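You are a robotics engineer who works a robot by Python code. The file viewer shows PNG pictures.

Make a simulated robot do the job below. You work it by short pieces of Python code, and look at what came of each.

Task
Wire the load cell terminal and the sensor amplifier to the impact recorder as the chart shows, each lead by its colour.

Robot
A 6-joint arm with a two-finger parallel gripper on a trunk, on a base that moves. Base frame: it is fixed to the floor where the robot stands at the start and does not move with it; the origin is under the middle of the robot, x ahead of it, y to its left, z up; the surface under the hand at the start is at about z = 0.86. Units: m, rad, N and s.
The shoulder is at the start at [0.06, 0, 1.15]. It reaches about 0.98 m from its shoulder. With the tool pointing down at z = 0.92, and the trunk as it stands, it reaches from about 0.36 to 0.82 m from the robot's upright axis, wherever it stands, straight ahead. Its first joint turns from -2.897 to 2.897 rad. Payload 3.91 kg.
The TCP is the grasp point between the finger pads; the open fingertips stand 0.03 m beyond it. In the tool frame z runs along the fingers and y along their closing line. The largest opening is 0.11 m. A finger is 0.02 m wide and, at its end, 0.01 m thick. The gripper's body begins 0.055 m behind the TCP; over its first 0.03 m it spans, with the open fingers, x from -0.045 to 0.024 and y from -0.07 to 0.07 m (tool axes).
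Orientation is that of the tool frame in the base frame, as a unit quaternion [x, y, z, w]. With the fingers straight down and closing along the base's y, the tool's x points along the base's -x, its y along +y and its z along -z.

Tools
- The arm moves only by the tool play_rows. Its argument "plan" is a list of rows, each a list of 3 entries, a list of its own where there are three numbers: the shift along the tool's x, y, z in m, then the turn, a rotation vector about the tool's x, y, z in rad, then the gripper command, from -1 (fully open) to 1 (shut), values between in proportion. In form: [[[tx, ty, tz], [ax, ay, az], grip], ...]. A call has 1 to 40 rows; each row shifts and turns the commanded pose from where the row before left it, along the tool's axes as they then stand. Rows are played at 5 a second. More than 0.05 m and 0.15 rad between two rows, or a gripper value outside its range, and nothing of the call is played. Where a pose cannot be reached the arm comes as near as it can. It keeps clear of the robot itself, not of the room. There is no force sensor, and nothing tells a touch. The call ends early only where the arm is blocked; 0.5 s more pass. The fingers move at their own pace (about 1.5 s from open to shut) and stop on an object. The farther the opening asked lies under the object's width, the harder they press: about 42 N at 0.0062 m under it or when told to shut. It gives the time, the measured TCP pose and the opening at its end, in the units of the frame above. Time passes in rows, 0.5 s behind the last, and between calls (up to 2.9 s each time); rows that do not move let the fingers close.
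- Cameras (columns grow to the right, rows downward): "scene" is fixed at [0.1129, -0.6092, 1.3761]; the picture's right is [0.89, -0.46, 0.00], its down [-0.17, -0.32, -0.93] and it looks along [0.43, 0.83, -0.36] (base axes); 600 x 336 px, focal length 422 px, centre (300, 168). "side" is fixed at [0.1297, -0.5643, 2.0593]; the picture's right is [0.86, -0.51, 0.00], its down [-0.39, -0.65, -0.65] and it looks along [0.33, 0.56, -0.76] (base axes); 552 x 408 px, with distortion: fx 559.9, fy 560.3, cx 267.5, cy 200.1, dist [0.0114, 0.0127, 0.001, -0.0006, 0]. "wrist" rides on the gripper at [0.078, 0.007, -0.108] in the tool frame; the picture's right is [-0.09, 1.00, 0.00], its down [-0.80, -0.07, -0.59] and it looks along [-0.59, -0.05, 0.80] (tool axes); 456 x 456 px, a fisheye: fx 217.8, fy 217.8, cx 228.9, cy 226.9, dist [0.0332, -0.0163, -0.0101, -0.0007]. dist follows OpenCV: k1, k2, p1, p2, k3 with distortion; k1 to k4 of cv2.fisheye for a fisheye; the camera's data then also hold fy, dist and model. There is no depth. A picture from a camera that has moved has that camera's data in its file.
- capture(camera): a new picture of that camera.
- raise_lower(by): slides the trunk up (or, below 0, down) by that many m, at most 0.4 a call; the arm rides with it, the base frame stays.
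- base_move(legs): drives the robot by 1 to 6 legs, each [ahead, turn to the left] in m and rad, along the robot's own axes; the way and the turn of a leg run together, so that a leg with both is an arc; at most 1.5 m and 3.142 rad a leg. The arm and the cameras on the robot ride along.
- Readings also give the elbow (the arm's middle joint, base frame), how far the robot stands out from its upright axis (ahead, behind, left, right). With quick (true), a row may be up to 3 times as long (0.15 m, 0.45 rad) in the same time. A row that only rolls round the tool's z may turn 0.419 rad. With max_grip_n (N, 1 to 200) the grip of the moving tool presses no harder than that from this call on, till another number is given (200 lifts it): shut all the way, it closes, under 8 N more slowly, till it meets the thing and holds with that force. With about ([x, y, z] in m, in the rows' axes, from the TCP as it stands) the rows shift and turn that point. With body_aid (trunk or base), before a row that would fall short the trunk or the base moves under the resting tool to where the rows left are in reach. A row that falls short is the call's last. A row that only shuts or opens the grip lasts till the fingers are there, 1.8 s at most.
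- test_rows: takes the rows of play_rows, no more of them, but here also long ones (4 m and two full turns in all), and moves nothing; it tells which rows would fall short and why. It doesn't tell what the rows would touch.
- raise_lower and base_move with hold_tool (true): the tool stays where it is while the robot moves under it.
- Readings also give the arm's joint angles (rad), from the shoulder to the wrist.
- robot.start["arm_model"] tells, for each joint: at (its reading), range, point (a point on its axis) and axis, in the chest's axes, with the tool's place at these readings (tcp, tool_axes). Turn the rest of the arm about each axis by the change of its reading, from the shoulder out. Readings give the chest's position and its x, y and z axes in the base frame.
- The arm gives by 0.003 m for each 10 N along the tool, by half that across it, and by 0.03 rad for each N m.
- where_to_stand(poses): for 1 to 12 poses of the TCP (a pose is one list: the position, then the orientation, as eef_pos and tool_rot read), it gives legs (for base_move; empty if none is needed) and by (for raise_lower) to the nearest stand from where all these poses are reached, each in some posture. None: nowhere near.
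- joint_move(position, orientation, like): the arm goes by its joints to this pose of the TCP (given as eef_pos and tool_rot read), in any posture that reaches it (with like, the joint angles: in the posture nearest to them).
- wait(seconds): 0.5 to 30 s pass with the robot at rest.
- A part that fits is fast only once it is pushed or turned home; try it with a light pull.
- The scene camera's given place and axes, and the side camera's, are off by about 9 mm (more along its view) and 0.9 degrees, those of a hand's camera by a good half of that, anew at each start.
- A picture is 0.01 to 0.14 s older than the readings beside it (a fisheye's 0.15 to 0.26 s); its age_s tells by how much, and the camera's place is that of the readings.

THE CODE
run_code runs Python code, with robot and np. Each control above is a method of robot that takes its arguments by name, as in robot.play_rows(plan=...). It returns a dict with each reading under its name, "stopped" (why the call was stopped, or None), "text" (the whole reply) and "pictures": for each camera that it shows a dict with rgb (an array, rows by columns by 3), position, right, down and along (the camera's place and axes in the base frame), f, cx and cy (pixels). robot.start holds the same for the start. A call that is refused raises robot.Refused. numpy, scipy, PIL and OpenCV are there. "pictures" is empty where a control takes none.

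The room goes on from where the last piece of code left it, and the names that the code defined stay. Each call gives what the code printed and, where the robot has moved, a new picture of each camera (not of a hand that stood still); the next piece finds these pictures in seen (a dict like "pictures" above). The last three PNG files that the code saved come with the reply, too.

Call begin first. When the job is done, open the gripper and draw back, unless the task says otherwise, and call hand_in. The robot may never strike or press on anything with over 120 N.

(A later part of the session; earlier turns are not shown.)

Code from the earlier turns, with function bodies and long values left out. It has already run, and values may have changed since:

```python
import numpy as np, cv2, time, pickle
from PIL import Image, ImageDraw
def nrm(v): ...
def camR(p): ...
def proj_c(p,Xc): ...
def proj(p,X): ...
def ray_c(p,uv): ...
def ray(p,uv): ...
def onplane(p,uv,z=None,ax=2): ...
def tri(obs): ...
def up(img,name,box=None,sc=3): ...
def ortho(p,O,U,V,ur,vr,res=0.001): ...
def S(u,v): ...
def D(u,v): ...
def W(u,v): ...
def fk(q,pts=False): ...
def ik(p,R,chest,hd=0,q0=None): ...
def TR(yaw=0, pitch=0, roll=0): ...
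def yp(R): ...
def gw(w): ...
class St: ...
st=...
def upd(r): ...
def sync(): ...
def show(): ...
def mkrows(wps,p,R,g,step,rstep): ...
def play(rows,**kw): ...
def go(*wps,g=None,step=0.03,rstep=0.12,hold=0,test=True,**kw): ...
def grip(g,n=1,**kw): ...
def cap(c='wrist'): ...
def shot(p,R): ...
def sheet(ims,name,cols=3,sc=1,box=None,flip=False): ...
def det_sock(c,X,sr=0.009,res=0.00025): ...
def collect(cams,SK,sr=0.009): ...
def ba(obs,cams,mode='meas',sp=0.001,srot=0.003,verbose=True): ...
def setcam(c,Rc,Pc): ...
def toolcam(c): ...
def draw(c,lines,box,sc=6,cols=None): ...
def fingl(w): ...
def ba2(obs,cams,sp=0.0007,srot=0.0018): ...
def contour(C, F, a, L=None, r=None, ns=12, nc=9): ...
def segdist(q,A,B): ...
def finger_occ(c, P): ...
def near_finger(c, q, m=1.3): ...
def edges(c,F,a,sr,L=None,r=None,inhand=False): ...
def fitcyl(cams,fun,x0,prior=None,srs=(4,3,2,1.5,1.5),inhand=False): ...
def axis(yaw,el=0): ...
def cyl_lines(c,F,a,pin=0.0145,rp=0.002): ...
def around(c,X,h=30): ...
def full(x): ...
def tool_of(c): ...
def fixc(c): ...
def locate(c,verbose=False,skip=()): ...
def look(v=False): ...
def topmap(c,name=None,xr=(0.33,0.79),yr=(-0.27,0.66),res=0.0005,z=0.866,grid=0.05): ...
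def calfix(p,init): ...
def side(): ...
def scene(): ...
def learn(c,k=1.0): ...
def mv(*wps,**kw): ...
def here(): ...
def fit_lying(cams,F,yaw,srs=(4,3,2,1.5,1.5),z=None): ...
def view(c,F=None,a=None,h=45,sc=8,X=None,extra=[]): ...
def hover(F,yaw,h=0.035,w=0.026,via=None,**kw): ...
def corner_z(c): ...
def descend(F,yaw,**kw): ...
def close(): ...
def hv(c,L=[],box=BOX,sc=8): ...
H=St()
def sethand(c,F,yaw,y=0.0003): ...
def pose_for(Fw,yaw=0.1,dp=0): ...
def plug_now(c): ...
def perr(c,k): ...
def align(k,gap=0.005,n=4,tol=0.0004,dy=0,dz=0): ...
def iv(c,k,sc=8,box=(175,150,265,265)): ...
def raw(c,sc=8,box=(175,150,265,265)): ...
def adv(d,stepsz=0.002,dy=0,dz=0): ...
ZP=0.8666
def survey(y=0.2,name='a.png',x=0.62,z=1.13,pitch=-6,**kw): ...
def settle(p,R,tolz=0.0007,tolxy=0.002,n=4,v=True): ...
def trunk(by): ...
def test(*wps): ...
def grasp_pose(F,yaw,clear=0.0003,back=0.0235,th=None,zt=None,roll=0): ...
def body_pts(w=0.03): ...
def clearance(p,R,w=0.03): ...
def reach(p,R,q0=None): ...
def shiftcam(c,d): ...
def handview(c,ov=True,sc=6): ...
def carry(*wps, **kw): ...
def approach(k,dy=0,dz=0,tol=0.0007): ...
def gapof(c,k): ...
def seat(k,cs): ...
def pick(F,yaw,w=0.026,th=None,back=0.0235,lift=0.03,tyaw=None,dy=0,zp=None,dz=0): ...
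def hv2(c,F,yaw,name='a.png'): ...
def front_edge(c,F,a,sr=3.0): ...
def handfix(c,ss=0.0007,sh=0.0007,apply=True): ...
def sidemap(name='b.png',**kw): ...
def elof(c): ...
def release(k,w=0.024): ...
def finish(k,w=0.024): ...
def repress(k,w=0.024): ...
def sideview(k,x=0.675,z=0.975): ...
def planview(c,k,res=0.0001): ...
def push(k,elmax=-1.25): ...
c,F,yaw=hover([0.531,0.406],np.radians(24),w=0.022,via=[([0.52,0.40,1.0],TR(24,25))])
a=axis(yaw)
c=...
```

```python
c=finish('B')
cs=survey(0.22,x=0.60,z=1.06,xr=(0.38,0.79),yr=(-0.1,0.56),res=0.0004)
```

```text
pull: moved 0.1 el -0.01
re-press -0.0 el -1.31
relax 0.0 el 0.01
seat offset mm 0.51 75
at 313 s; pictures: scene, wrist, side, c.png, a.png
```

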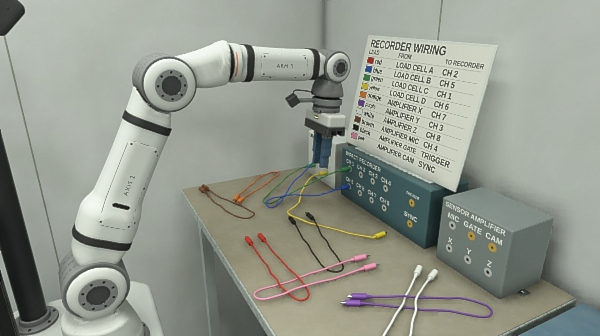

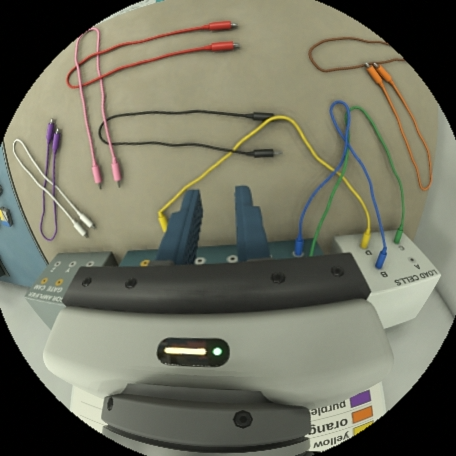

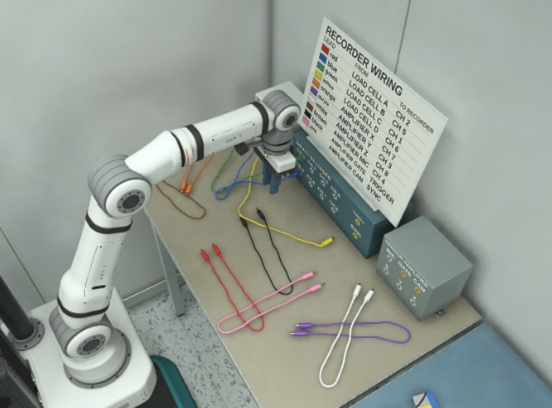

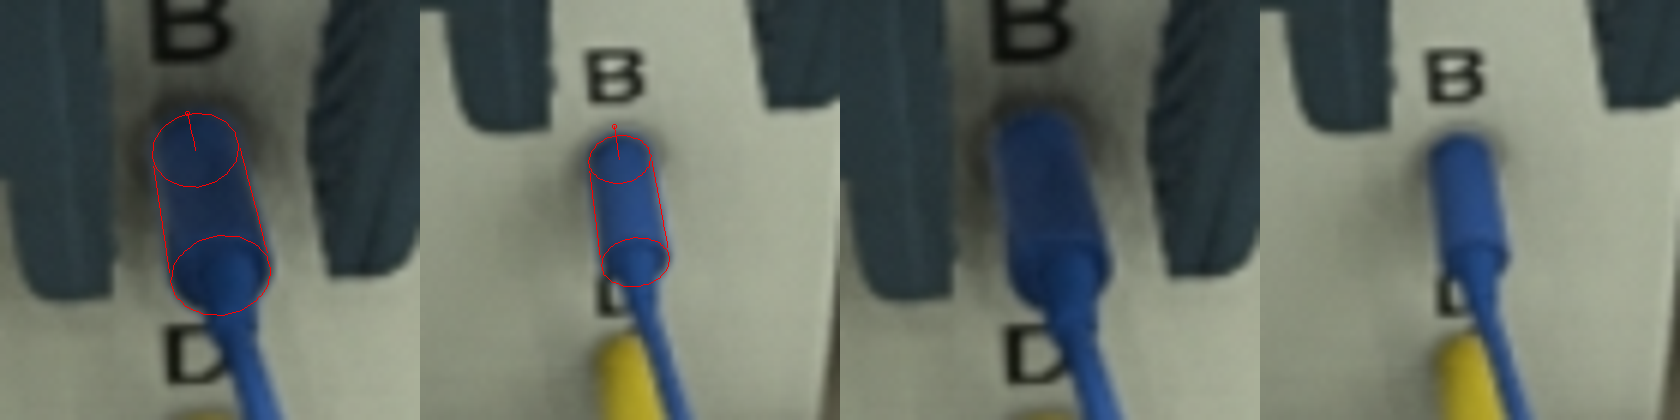

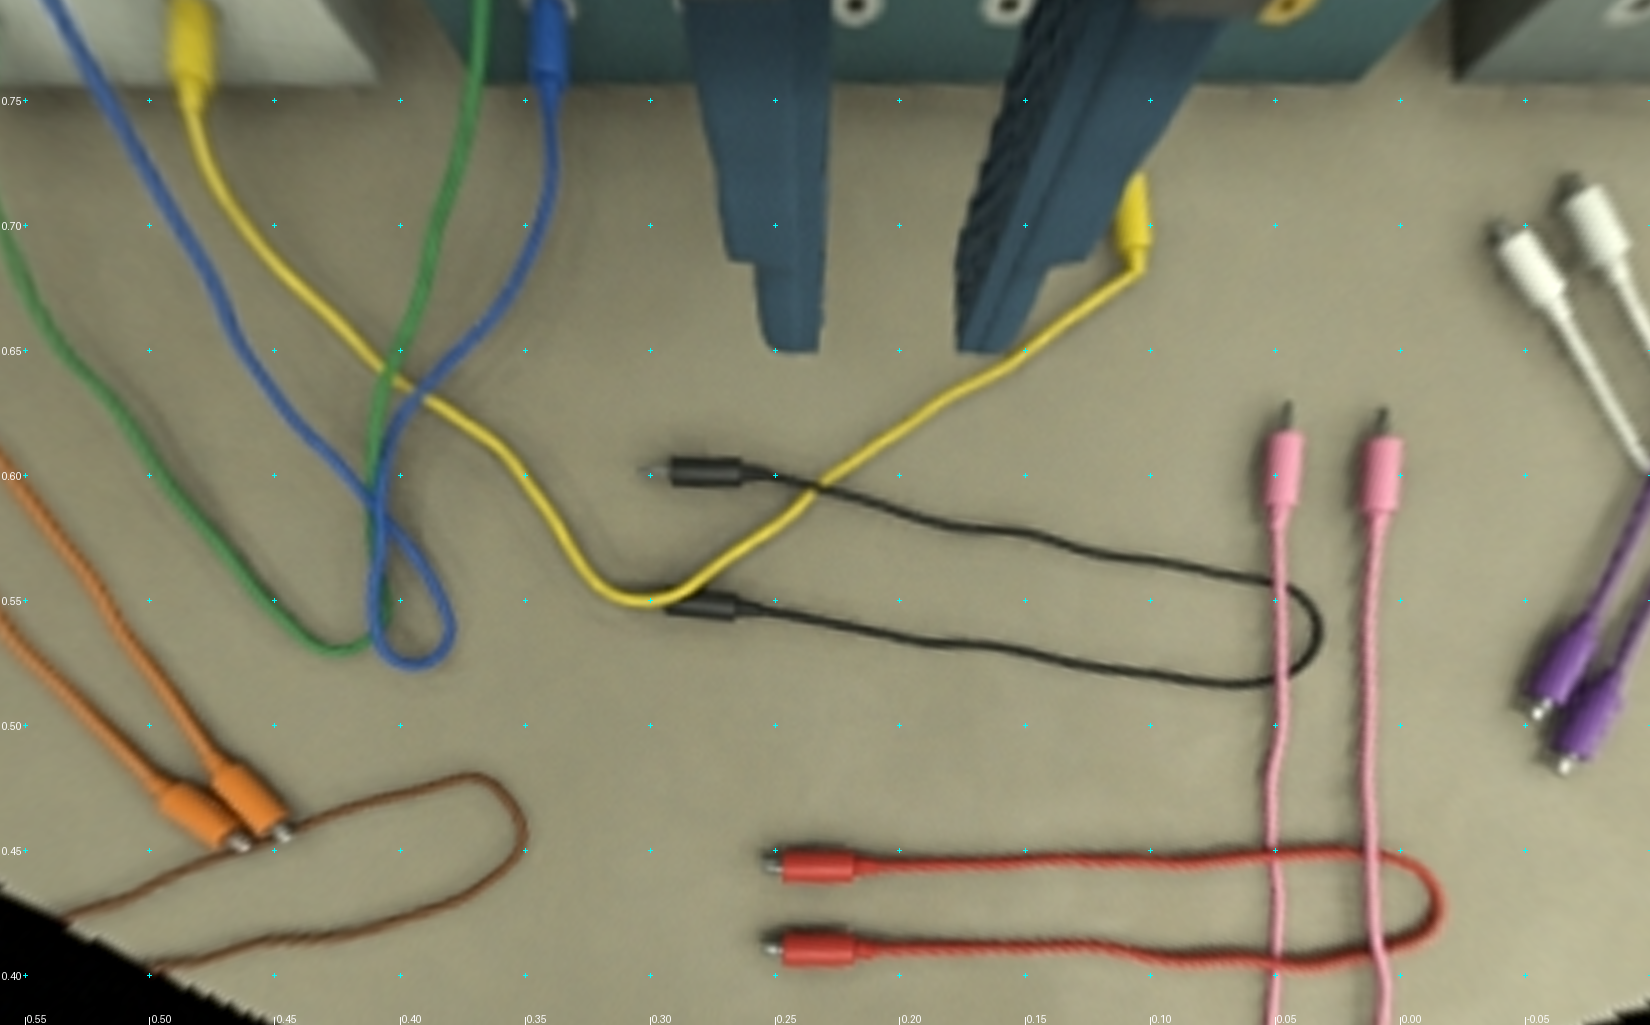

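```python
PIN=0.0145
c,F,yaw=hover([0.602,0.291],np.radians(90),w=0.024,via=[([0.60,0.26,1.02],TR(90,25))]); hv2(c,F,yaw,'b.png')
if np.linalg.norm(F[:2]-[0.602,0.291])<0.005: pick(F,yaw,w=0.024)
```

```text
locate n 3 d [ 1.  -1.9 -0.5] [-0.08 -0.05 -0.02] res 0.05
plug [0.6009 0.2909 0.8666] 89.4 n 37 med 0.11 shift [-1.1 -0.1  0. ]
pre [0.1 1.1 6.4] ns 1
down [-0.2 -0.6 -0.1] corner -0.0
width 0.0109
  locate n 1 d [-0.  -0.3 -0.6] [-0.    0.03 -0.01] res 0.0
corner -0.1
refit [0.  0.4 0. ] -0.2 36
handfix edge px 0.1 grad 61 ds,dh mm [0.04 0.06]
handfix edge px 0.1 grad 62 ds,dh mm [0.04 0.06]
hand [-0.0143  0.0001  0.0353] 25.05 w 0.0109
at 321 s; pictures: scene, wrist, side, b.png, a.png
```

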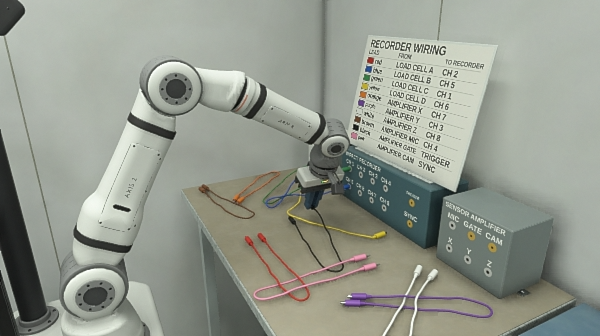

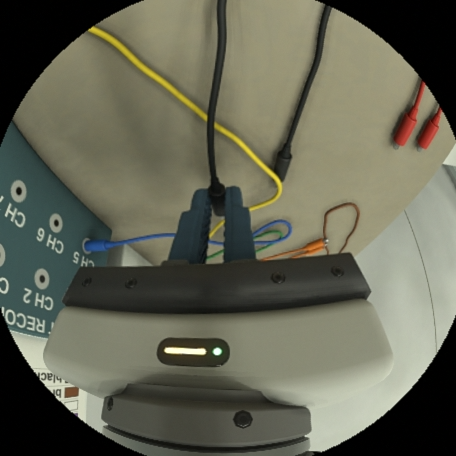

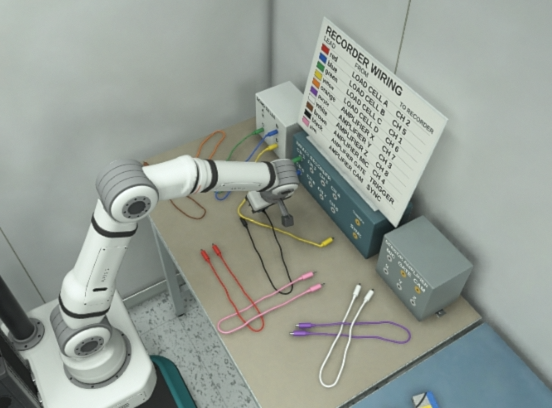

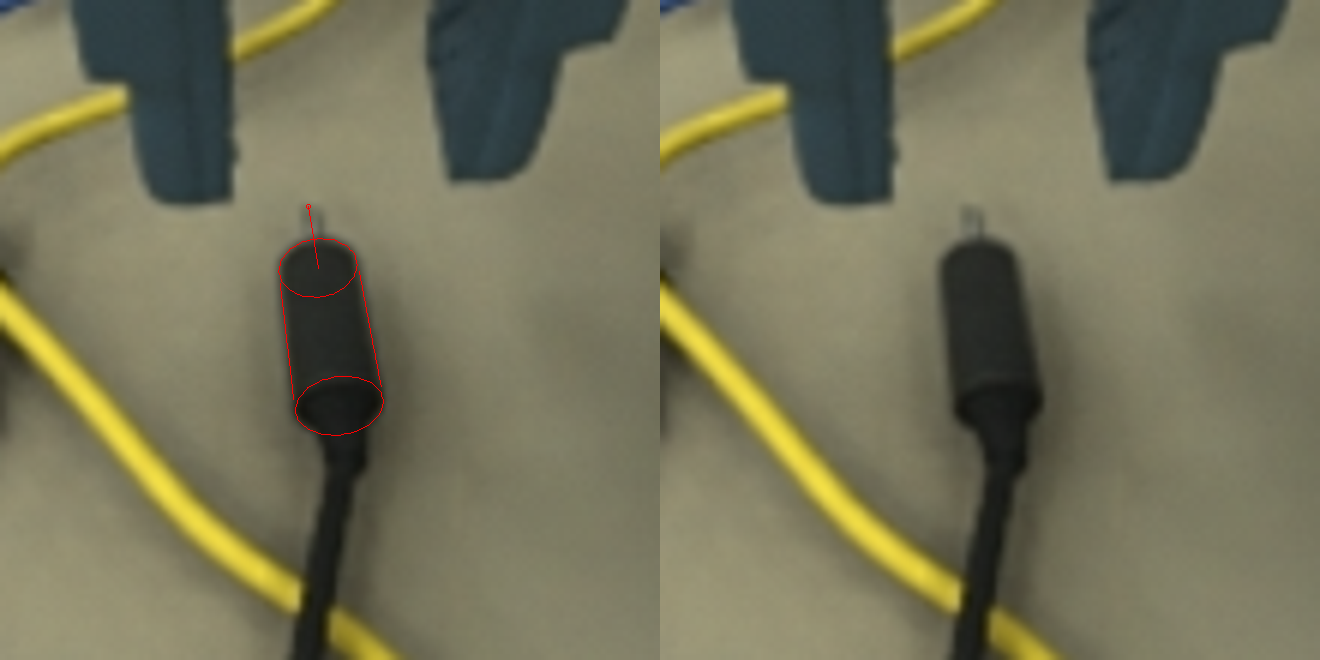

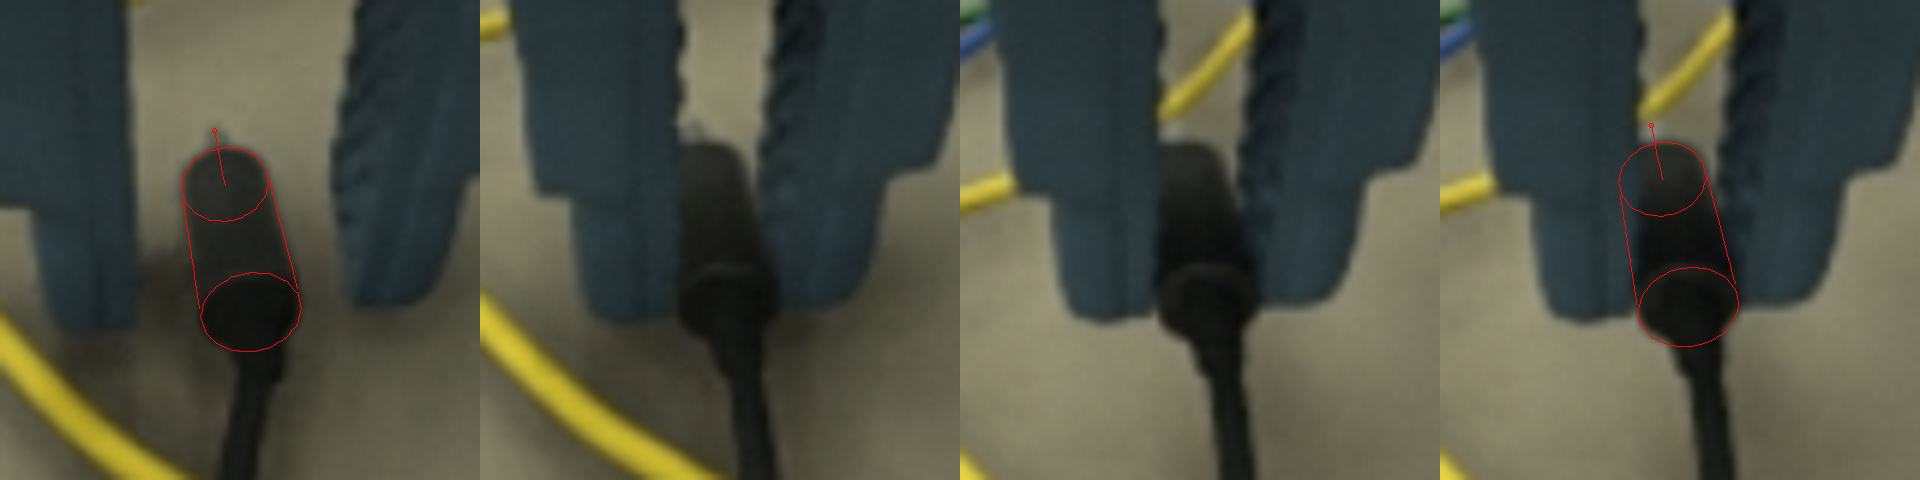

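```python
libG=r'''
def putdown(F,yawd,w=0.024,via=[]):
    F=np.array([F[0],F[1],ZP+0.0005])
    carry(*via,(F+[0,0,0.035],yawd),(F+[0,0,0.006],yawd,0.008),step=0.02,hold=1); c=look(); learn(c,0.7)
    carry((F,yawd,0.004),hold=2); c=look(); print('put',((plug_now(c)[0]-F)*1000).round(1))
    grip(gw(w)); play([[[0,0,0],[0,0,0],st.g]]*2); p,R=here(); mv((p+[0,0,0.02],R,0.008),(p+[0,0,0.06],R),hold=1); return look()
'''
open('libG.py','w').write(libG); exec(libG)
cpd=putdown([0.49,0.288],92,via=[([0.59,0.29,0.915],90)])
PIN=0.010
c,F,yaw=hover([0.720,0.108],np.radians(5),w=0.024,via=[([0.50,0.26,1.0],TR(90,25)),([0.66,0.12,1.0],TR(5,25))]); hv2(c,F,yaw,'b.png')
if np.linalg.norm(F[:2]-[0.720,0.108])<0.006: pick(F,yaw,w=0.024)
```

```text
put [ 1.1  0.5 -0.7]
  locate n 9 d [ 0.8  0.1 -1.1] [ 0.05 -0.01  0.04] res 0.03
plug [0.7182 0.1098 0.8666] 4.1 n 36 med 0.21 shift [-1.8  1.8  0. ]
pre [-0.1 -0.1  6.6] ns 5
down [ 0.9  0.8 -0.3] corner -0.3
width 0.0105
  locate n 3 d [ 0.3  0.1 -0.5] [-0.07  0.01  0.05] res 0.02
corner -0.0
refit [-0.4  0.4  0. ] 0.9 38
handfix edge px 1.2 grad 28 ds,dh mm [0.43 0.72]
handfix edge px 0.2 grad 18 ds,dh mm [0.07 0.12]
hand [-0.0129  0.0001  0.0347] 25.07 w 0.0105
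at 336 s; pictures: scene, wrist, side, b.png, a.png
```

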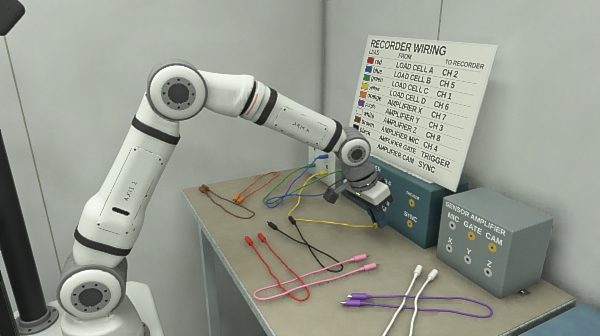

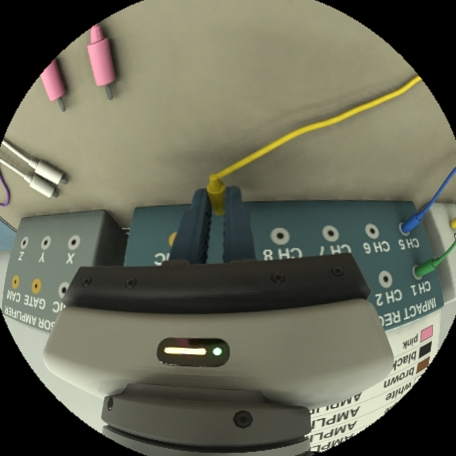

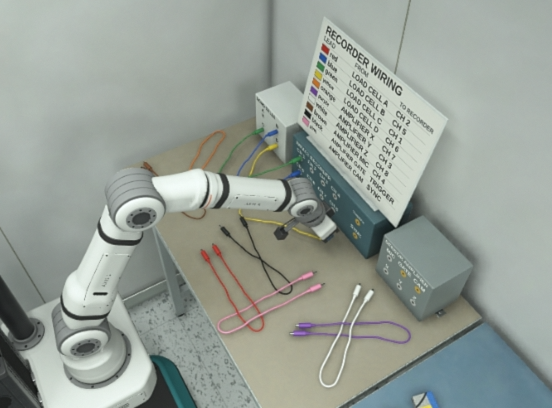

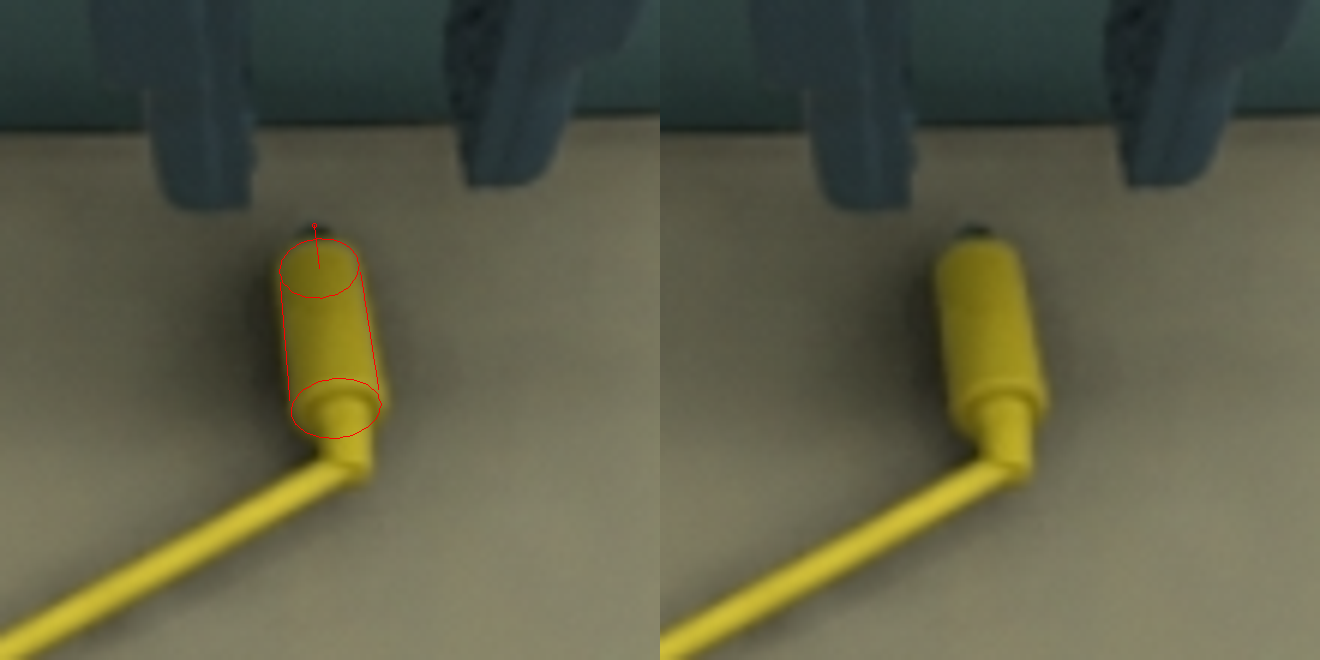

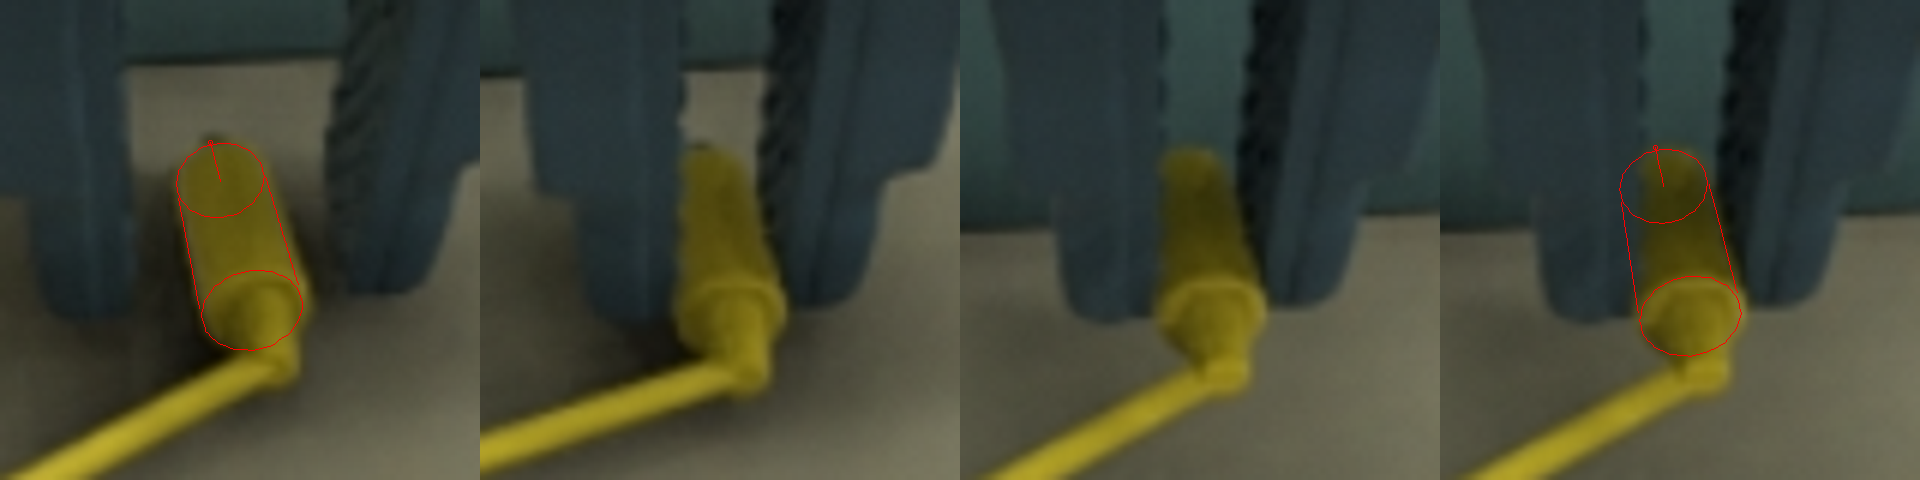

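```python
def plug_in(k,**kw):
    c=approach(k,**kw); sheet([handview(H.first,sc=6),raw(c,5),iv(c,k,5)],'a.png',3)
    ok=push(k)
    if ok or (ok is not None and -0.0035<getattr(H,'g2',1)<0 and gapof(look(),k)<0.002): return finish(k)
carry(([0.72,0.14,0.94],0),([0.72,0.25,0.94],0),([0.715,0.274,0.92],0),step=0.015,hold=1)
c=plug_in('CH6')
```

```text
tip-socket mm [-17.5  -0.4  -0.2] front gap 27.5 yaw,el [ 0.41 -0.25] ns 4
   tip-socket mm [-11.   -0.2  -0. ] front gap 21.0 yaw,el [-0.1   0.06] ns 5
   tip-socket mm [-7.7 -0.2  0. ] front gap 17.7 yaw,el [-0.13 -0.01] ns 4
   tip-socket mm [-2.9  0.2 -1.3] front gap 12.9 yaw,el [ 0.38 -0.05] ns 4
   tip-socket mm [-1.7 -0.2 -0.1] front gap 11.7 yaw,el [ 0.39 -0.  ] ns 4
  cmd 5.7 depth 3.6 gap 6.4 y 0.1 z -0.6 el -0.18
  cmd 9.7 depth 5.7 gap 4.3 y 0.3 z -0.2 el -0.60
  cmd 15.0 depth 10.0 gap -0.0 y 0.2 z -0.4 el -0.67
  cmd 17.0 depth 11.1 gap -1.1 y 0.2 z -0.4 el -0.80
  cmd 19.0 depth 11.0 gap -1.0 y 0.3 z -0.4 el -1.08
  cmd 21.0 depth 11.2 gap -1.2 y 0.2 z -0.6 el -1.27
home gap -1.2 w 0.0105
pull: moved 0.2 el 0.32
re-press 0.0 el -0.94
more 0.1 el -1.47
relax 0.3 el 0.22
seat offset mm 0.33 75
at 355 s; pictures: scene, wrist, side, a.png, b.png, c.png
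```

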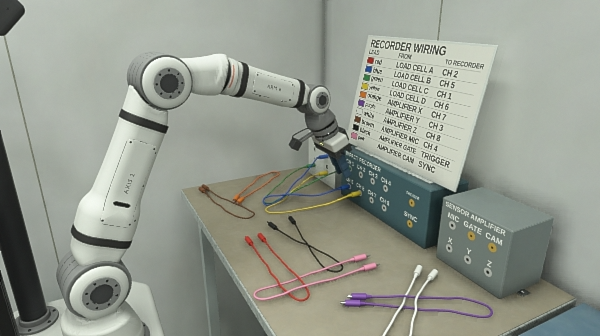

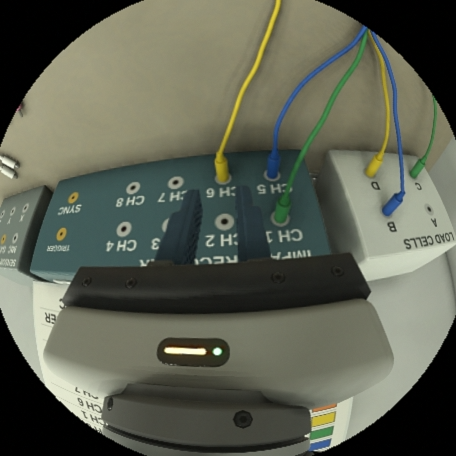

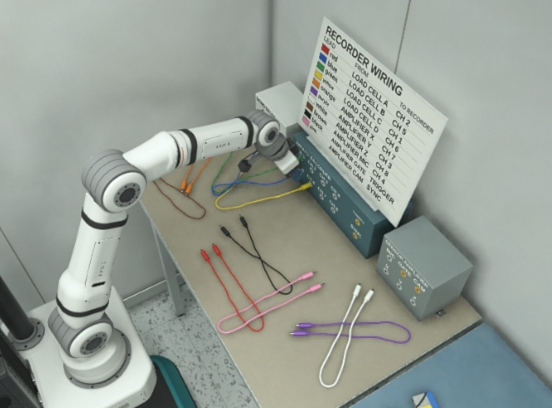

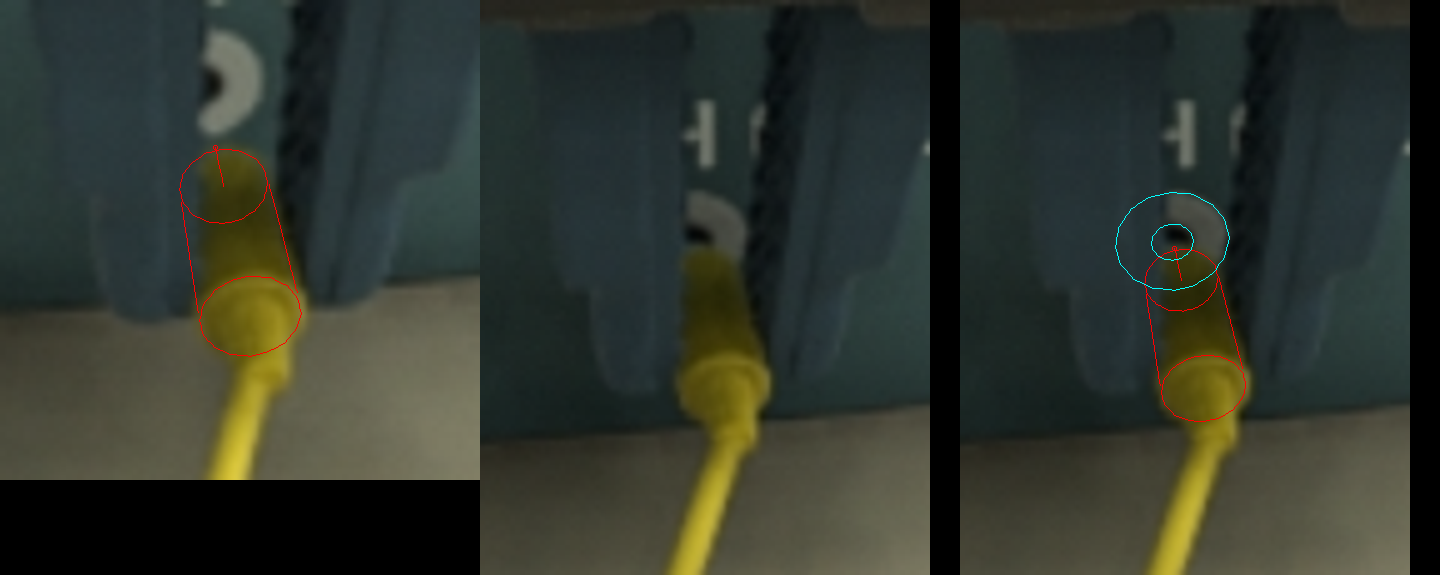

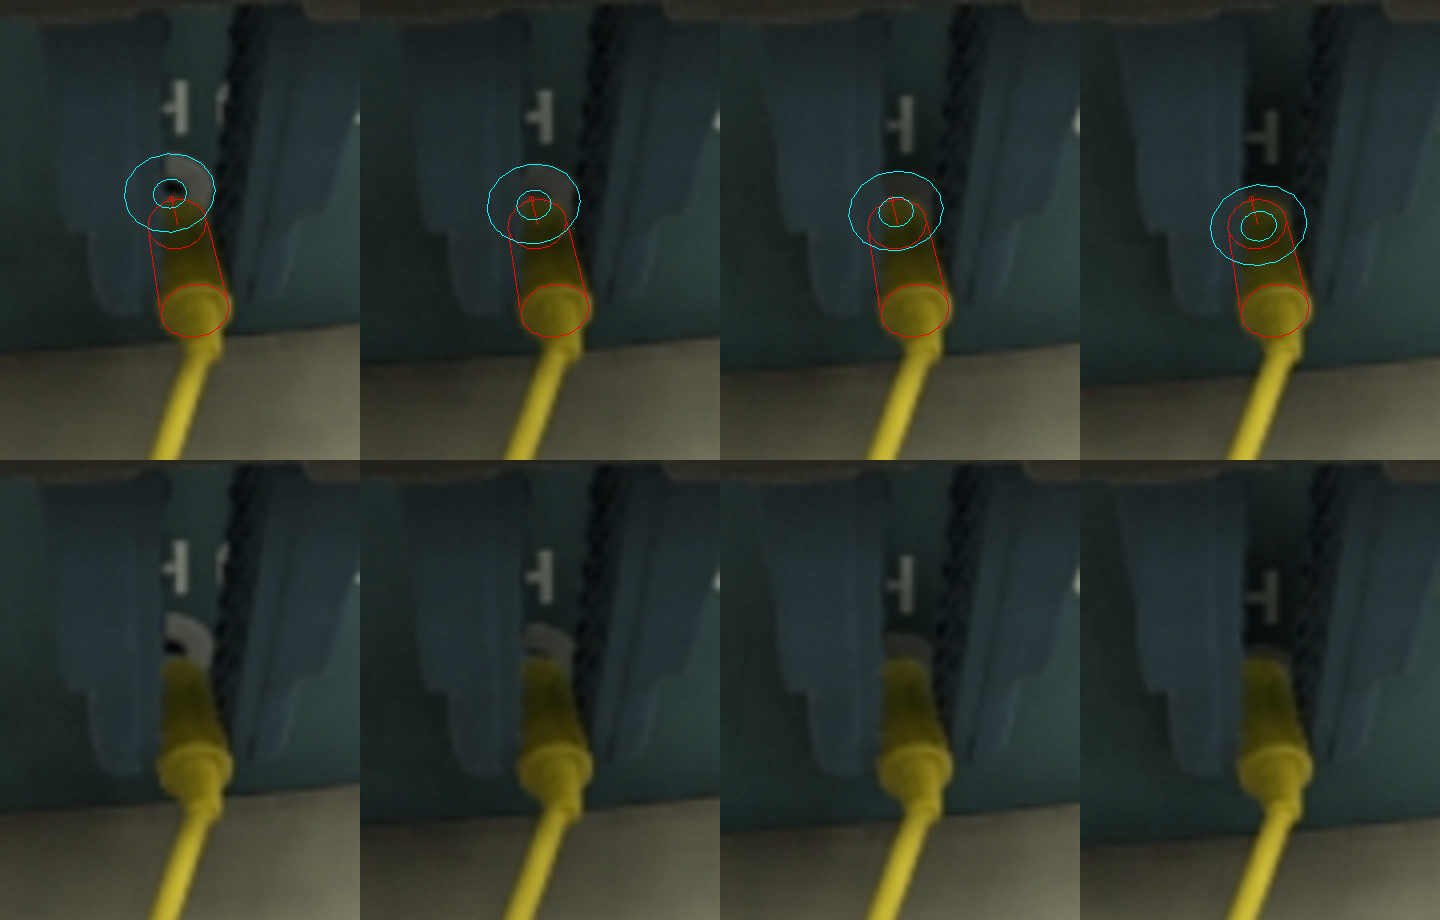

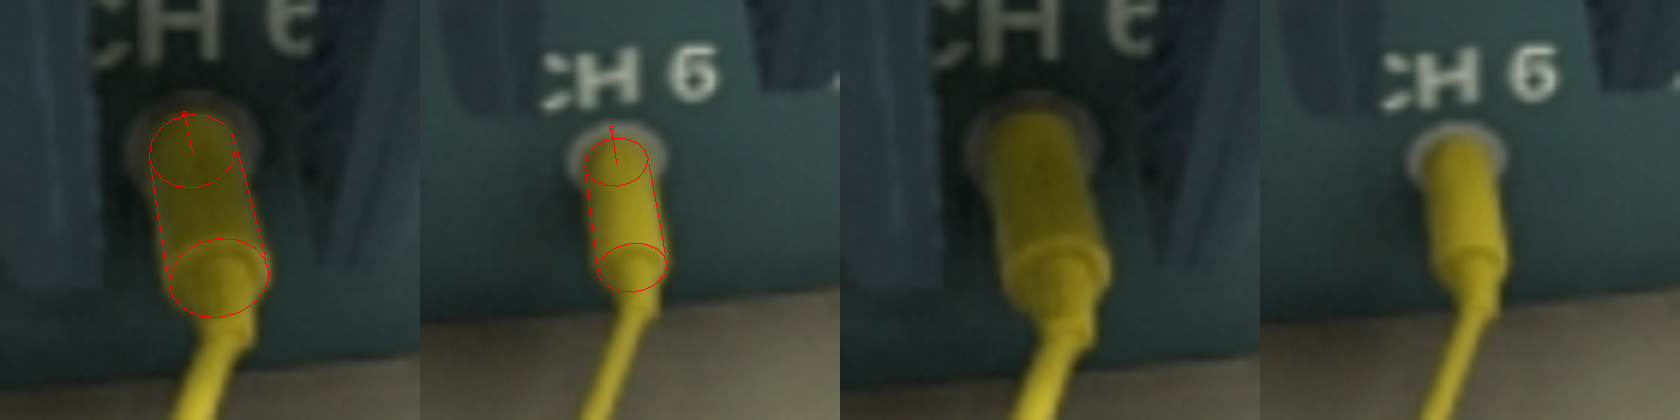

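```python
src=open('libF.py').read().replace("    S_=[L[0],L[1],L[2],L[-1]]; sheet([iv(x,k,4) for x in S_]+[raw(x,4) for x in S_],'b.png',4)\n","    H.L=L\n").replace("return abs(g2)<0.0022","return -0.0035<g2<0.002"); open('libF.py','w').write(src); exec(src)
libH=r'''
def plug_in(k,**kw):
    c=approach(k,**kw); A=[handview(H.first,sc=4),raw(c,3.5),iv(c,k,3.5)]
    if push(k):
        c=finish(k); sheet(A+[raw(H.L[-1],3.5),np.array(Image.open('c.png').crop((420,0,840,420))),np.array(Image.open('c.png').crop((1260,0,1680,420)))],'c.png',6,0.8); return c
    sheet(A+[iv(x,k,3.5) for x in H.L[-2:]],'a.png',5) if hasattr(H,'L') else None
def hv2(c,F,yaw,name='b.png'): sheet([view(c,F,axis(yaw),sc=4,h=55),view(c,X=F-axis(yaw)*0.012,sc=4,h=55)],name,2)
'''
open('libH.py','w').write(libH); exec(libH)
c,F,yaw=hover([0.443,0.247],np.radians(90),w=0.023,via=[([0.62,0.25,1.02],TR(20,25)),([0.47,0.23,1.0],TR(90,25))]); hv2(c,F,yaw)
if np.linalg.norm(F[:2]-[0.443,0.247])<0.005: pick(F,yaw,w=0.023,lift=0.02)
```

```text
plug [0.4442 0.2481 0.8666] 89.8 n 37 med 0.1 shift [1.2 1.1 0. ]
pre [ 3.2 -0.1  6.9] ns 0
down [ 0.4  0.8 -0.6] corner -0.6
width 0.0104
corner -0.6
refit [ 0.4 -0.1  0. ] -0.6 39
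handfix edge px -0.2 grad 35 ds,dh mm [-0.07 -0.12]
handfix edge px -0.2 grad 43 ds,dh mm [-0.07 -0.12]
hand [-0.013   0.0001  0.0341] 25.0 w 0.0104
at 363 s; pictures: scene, wrist, side, b.png, a.png
```

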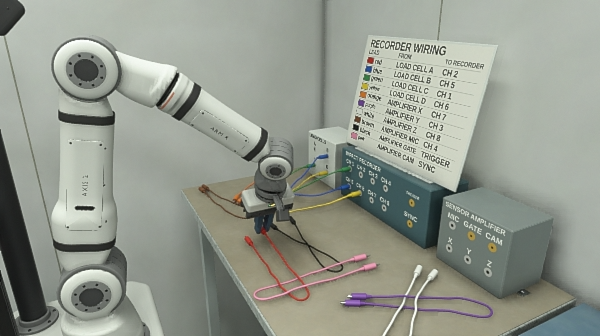

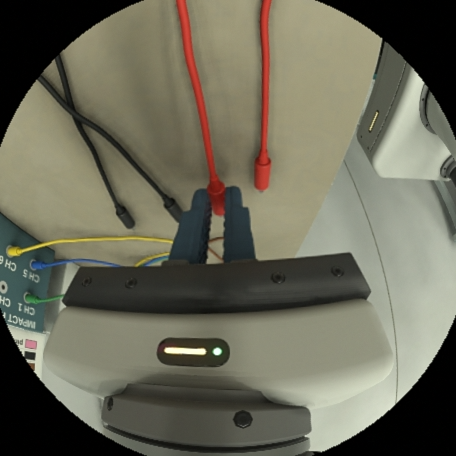

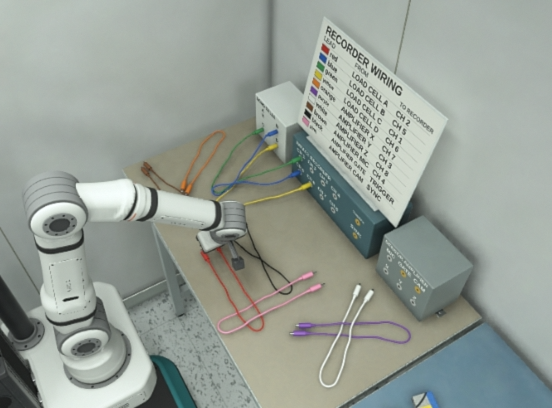

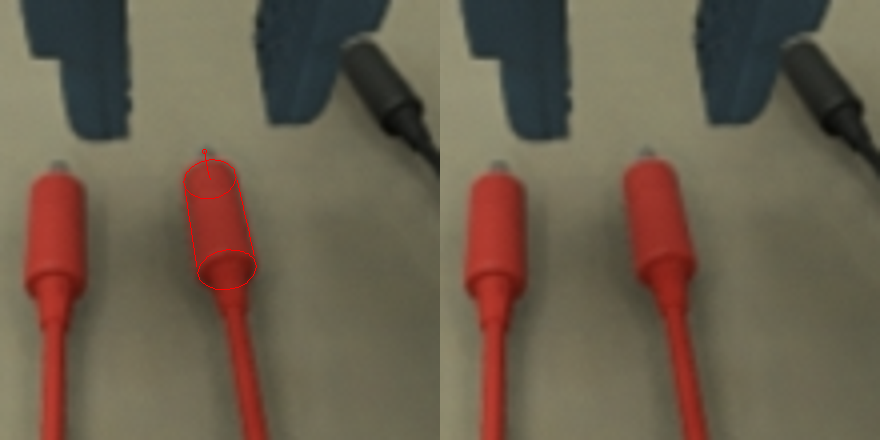

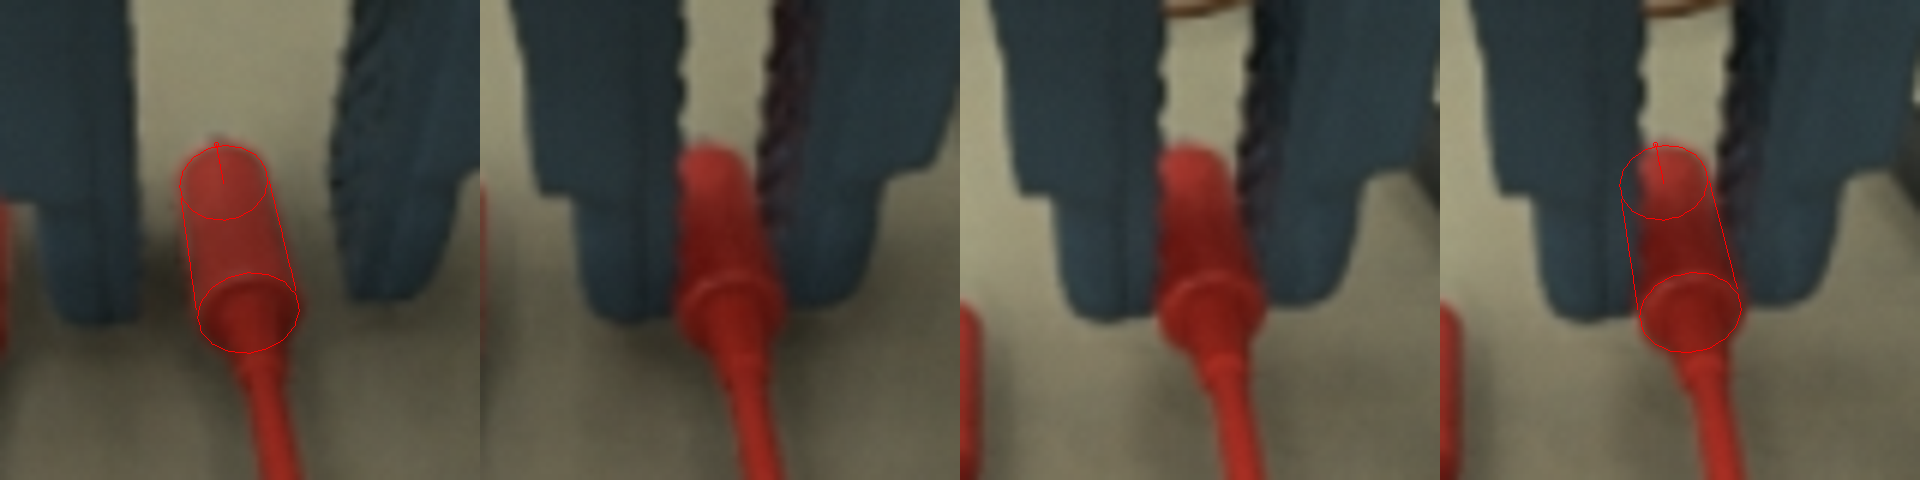

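```python
def sc(box=(170,100,500,336),s=3): return np.array(up(scene()['rgb'],None,box,s))
carry(([0.444,0.33,0.895],90),step=0.012,hold=1); A_=sc(s=2.5)
carry(([0.46,0.38,1.02],80),([0.52,0.42,1.12],60),step=0.02,hold=1); B_=sc(s=2.5); sheet([A_,B_],'a.png',2)
```

```text
at 368 s; pictures: scene, wrist, side, a.png
```

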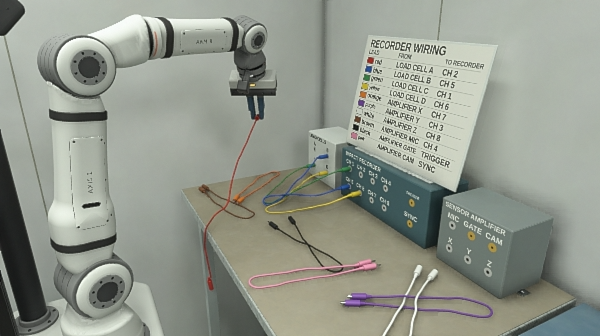

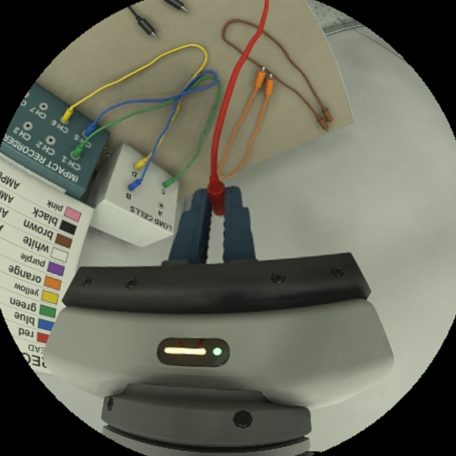

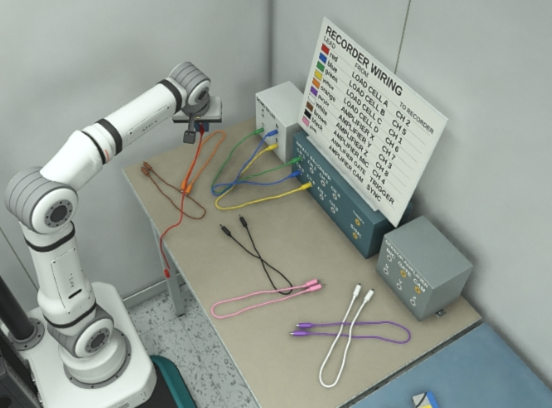

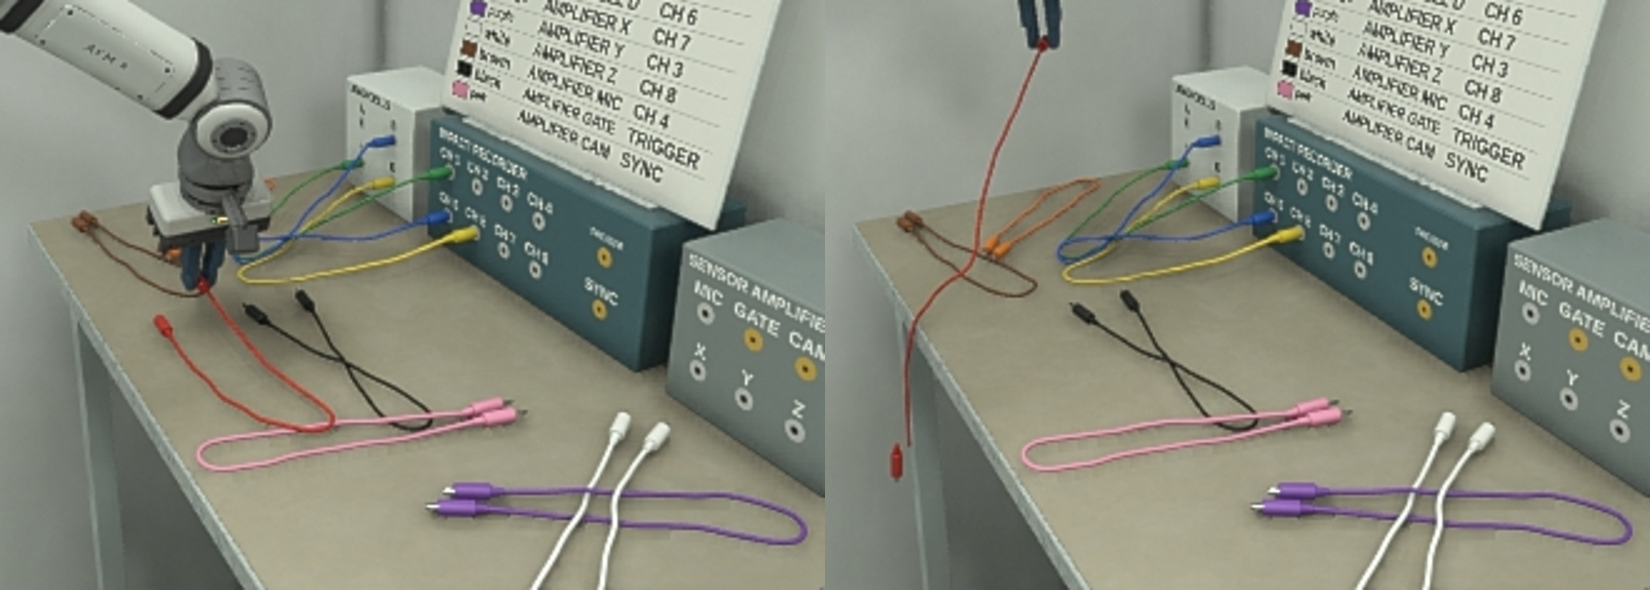

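```python
upd(robot.wait(seconds=2)); A_=sc((180,180,260,320),6); s_=side(); B_=np.array(up(s_['rgb'],None,(130,170,210,310),6)); sheet([A_,B_],'a.png',2)
```

```text
at 373 s; pictures: scene, wrist, side, a.png
```

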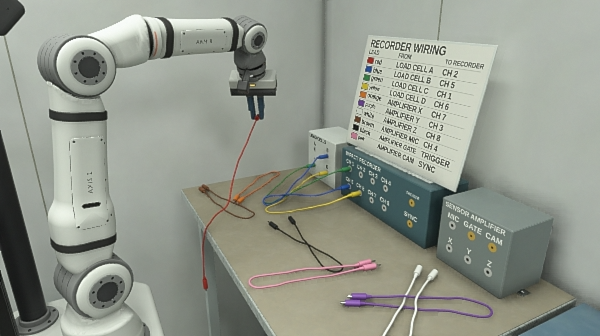

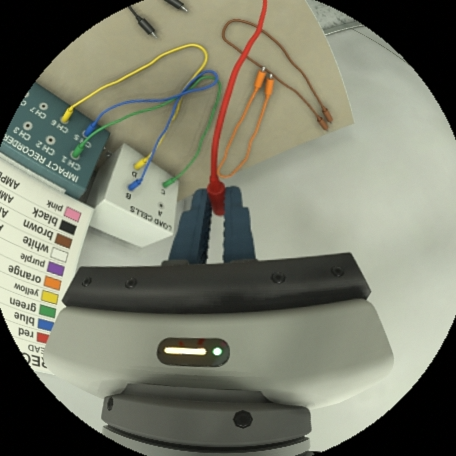

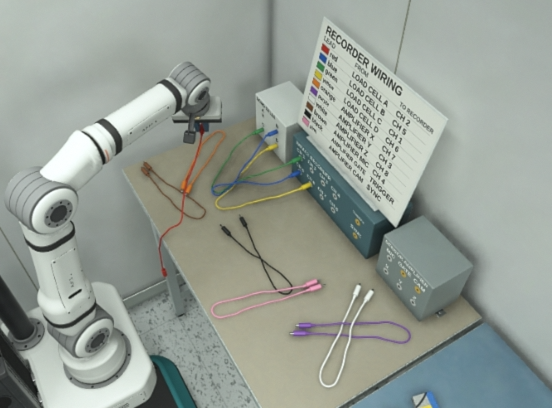

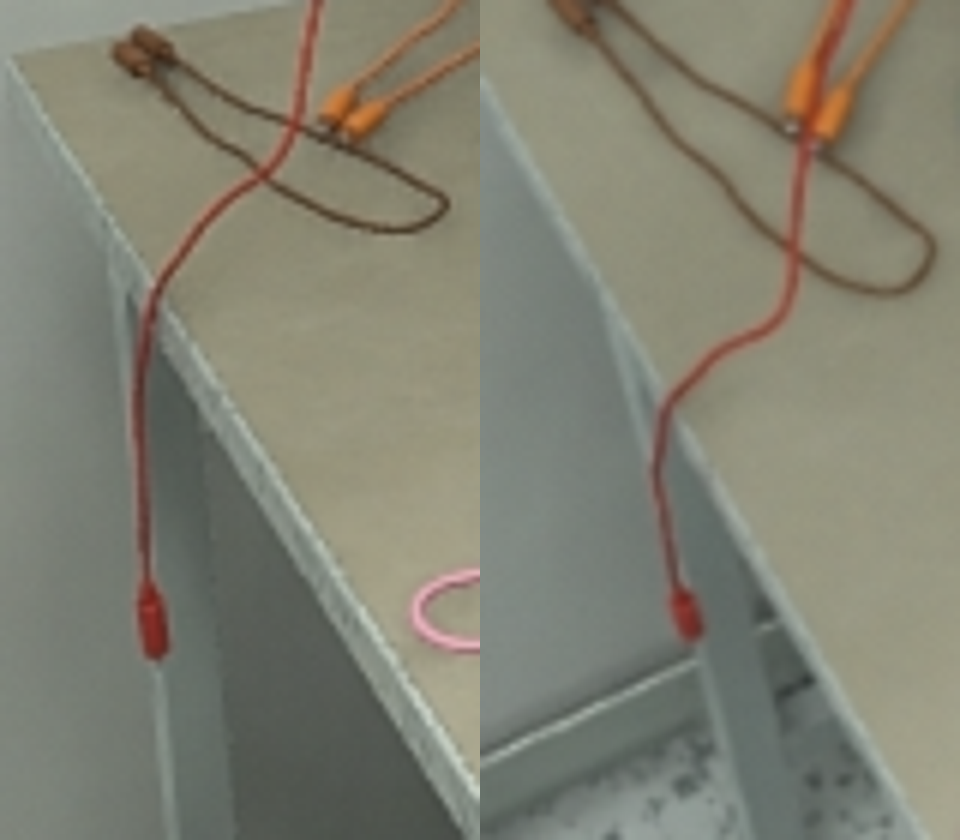

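```python
carry(([0.46,0.38,1.16],60),step=0.012,hold=1)
trunk(0.12); A_=sc((150,0,400,336),2.2)
trunk(0.12); upd(robot.wait(seconds=1)); B_=sc((150,0,400,336),2.2); show()
sheet([A_,B_],'a.png',2)
```

```text
t 382.6 p [0.4447 0.3588 1.4258] ypr [60.14 24.76 -0.33] w 0.0104 q [-0.309, -0.154, 0.0, 1.634, 0.29, 1.34, -0.764] cmd-meas [7.1 1.4 3.7]
at 383 s; pictures: scene, wrist, side, a.png
```

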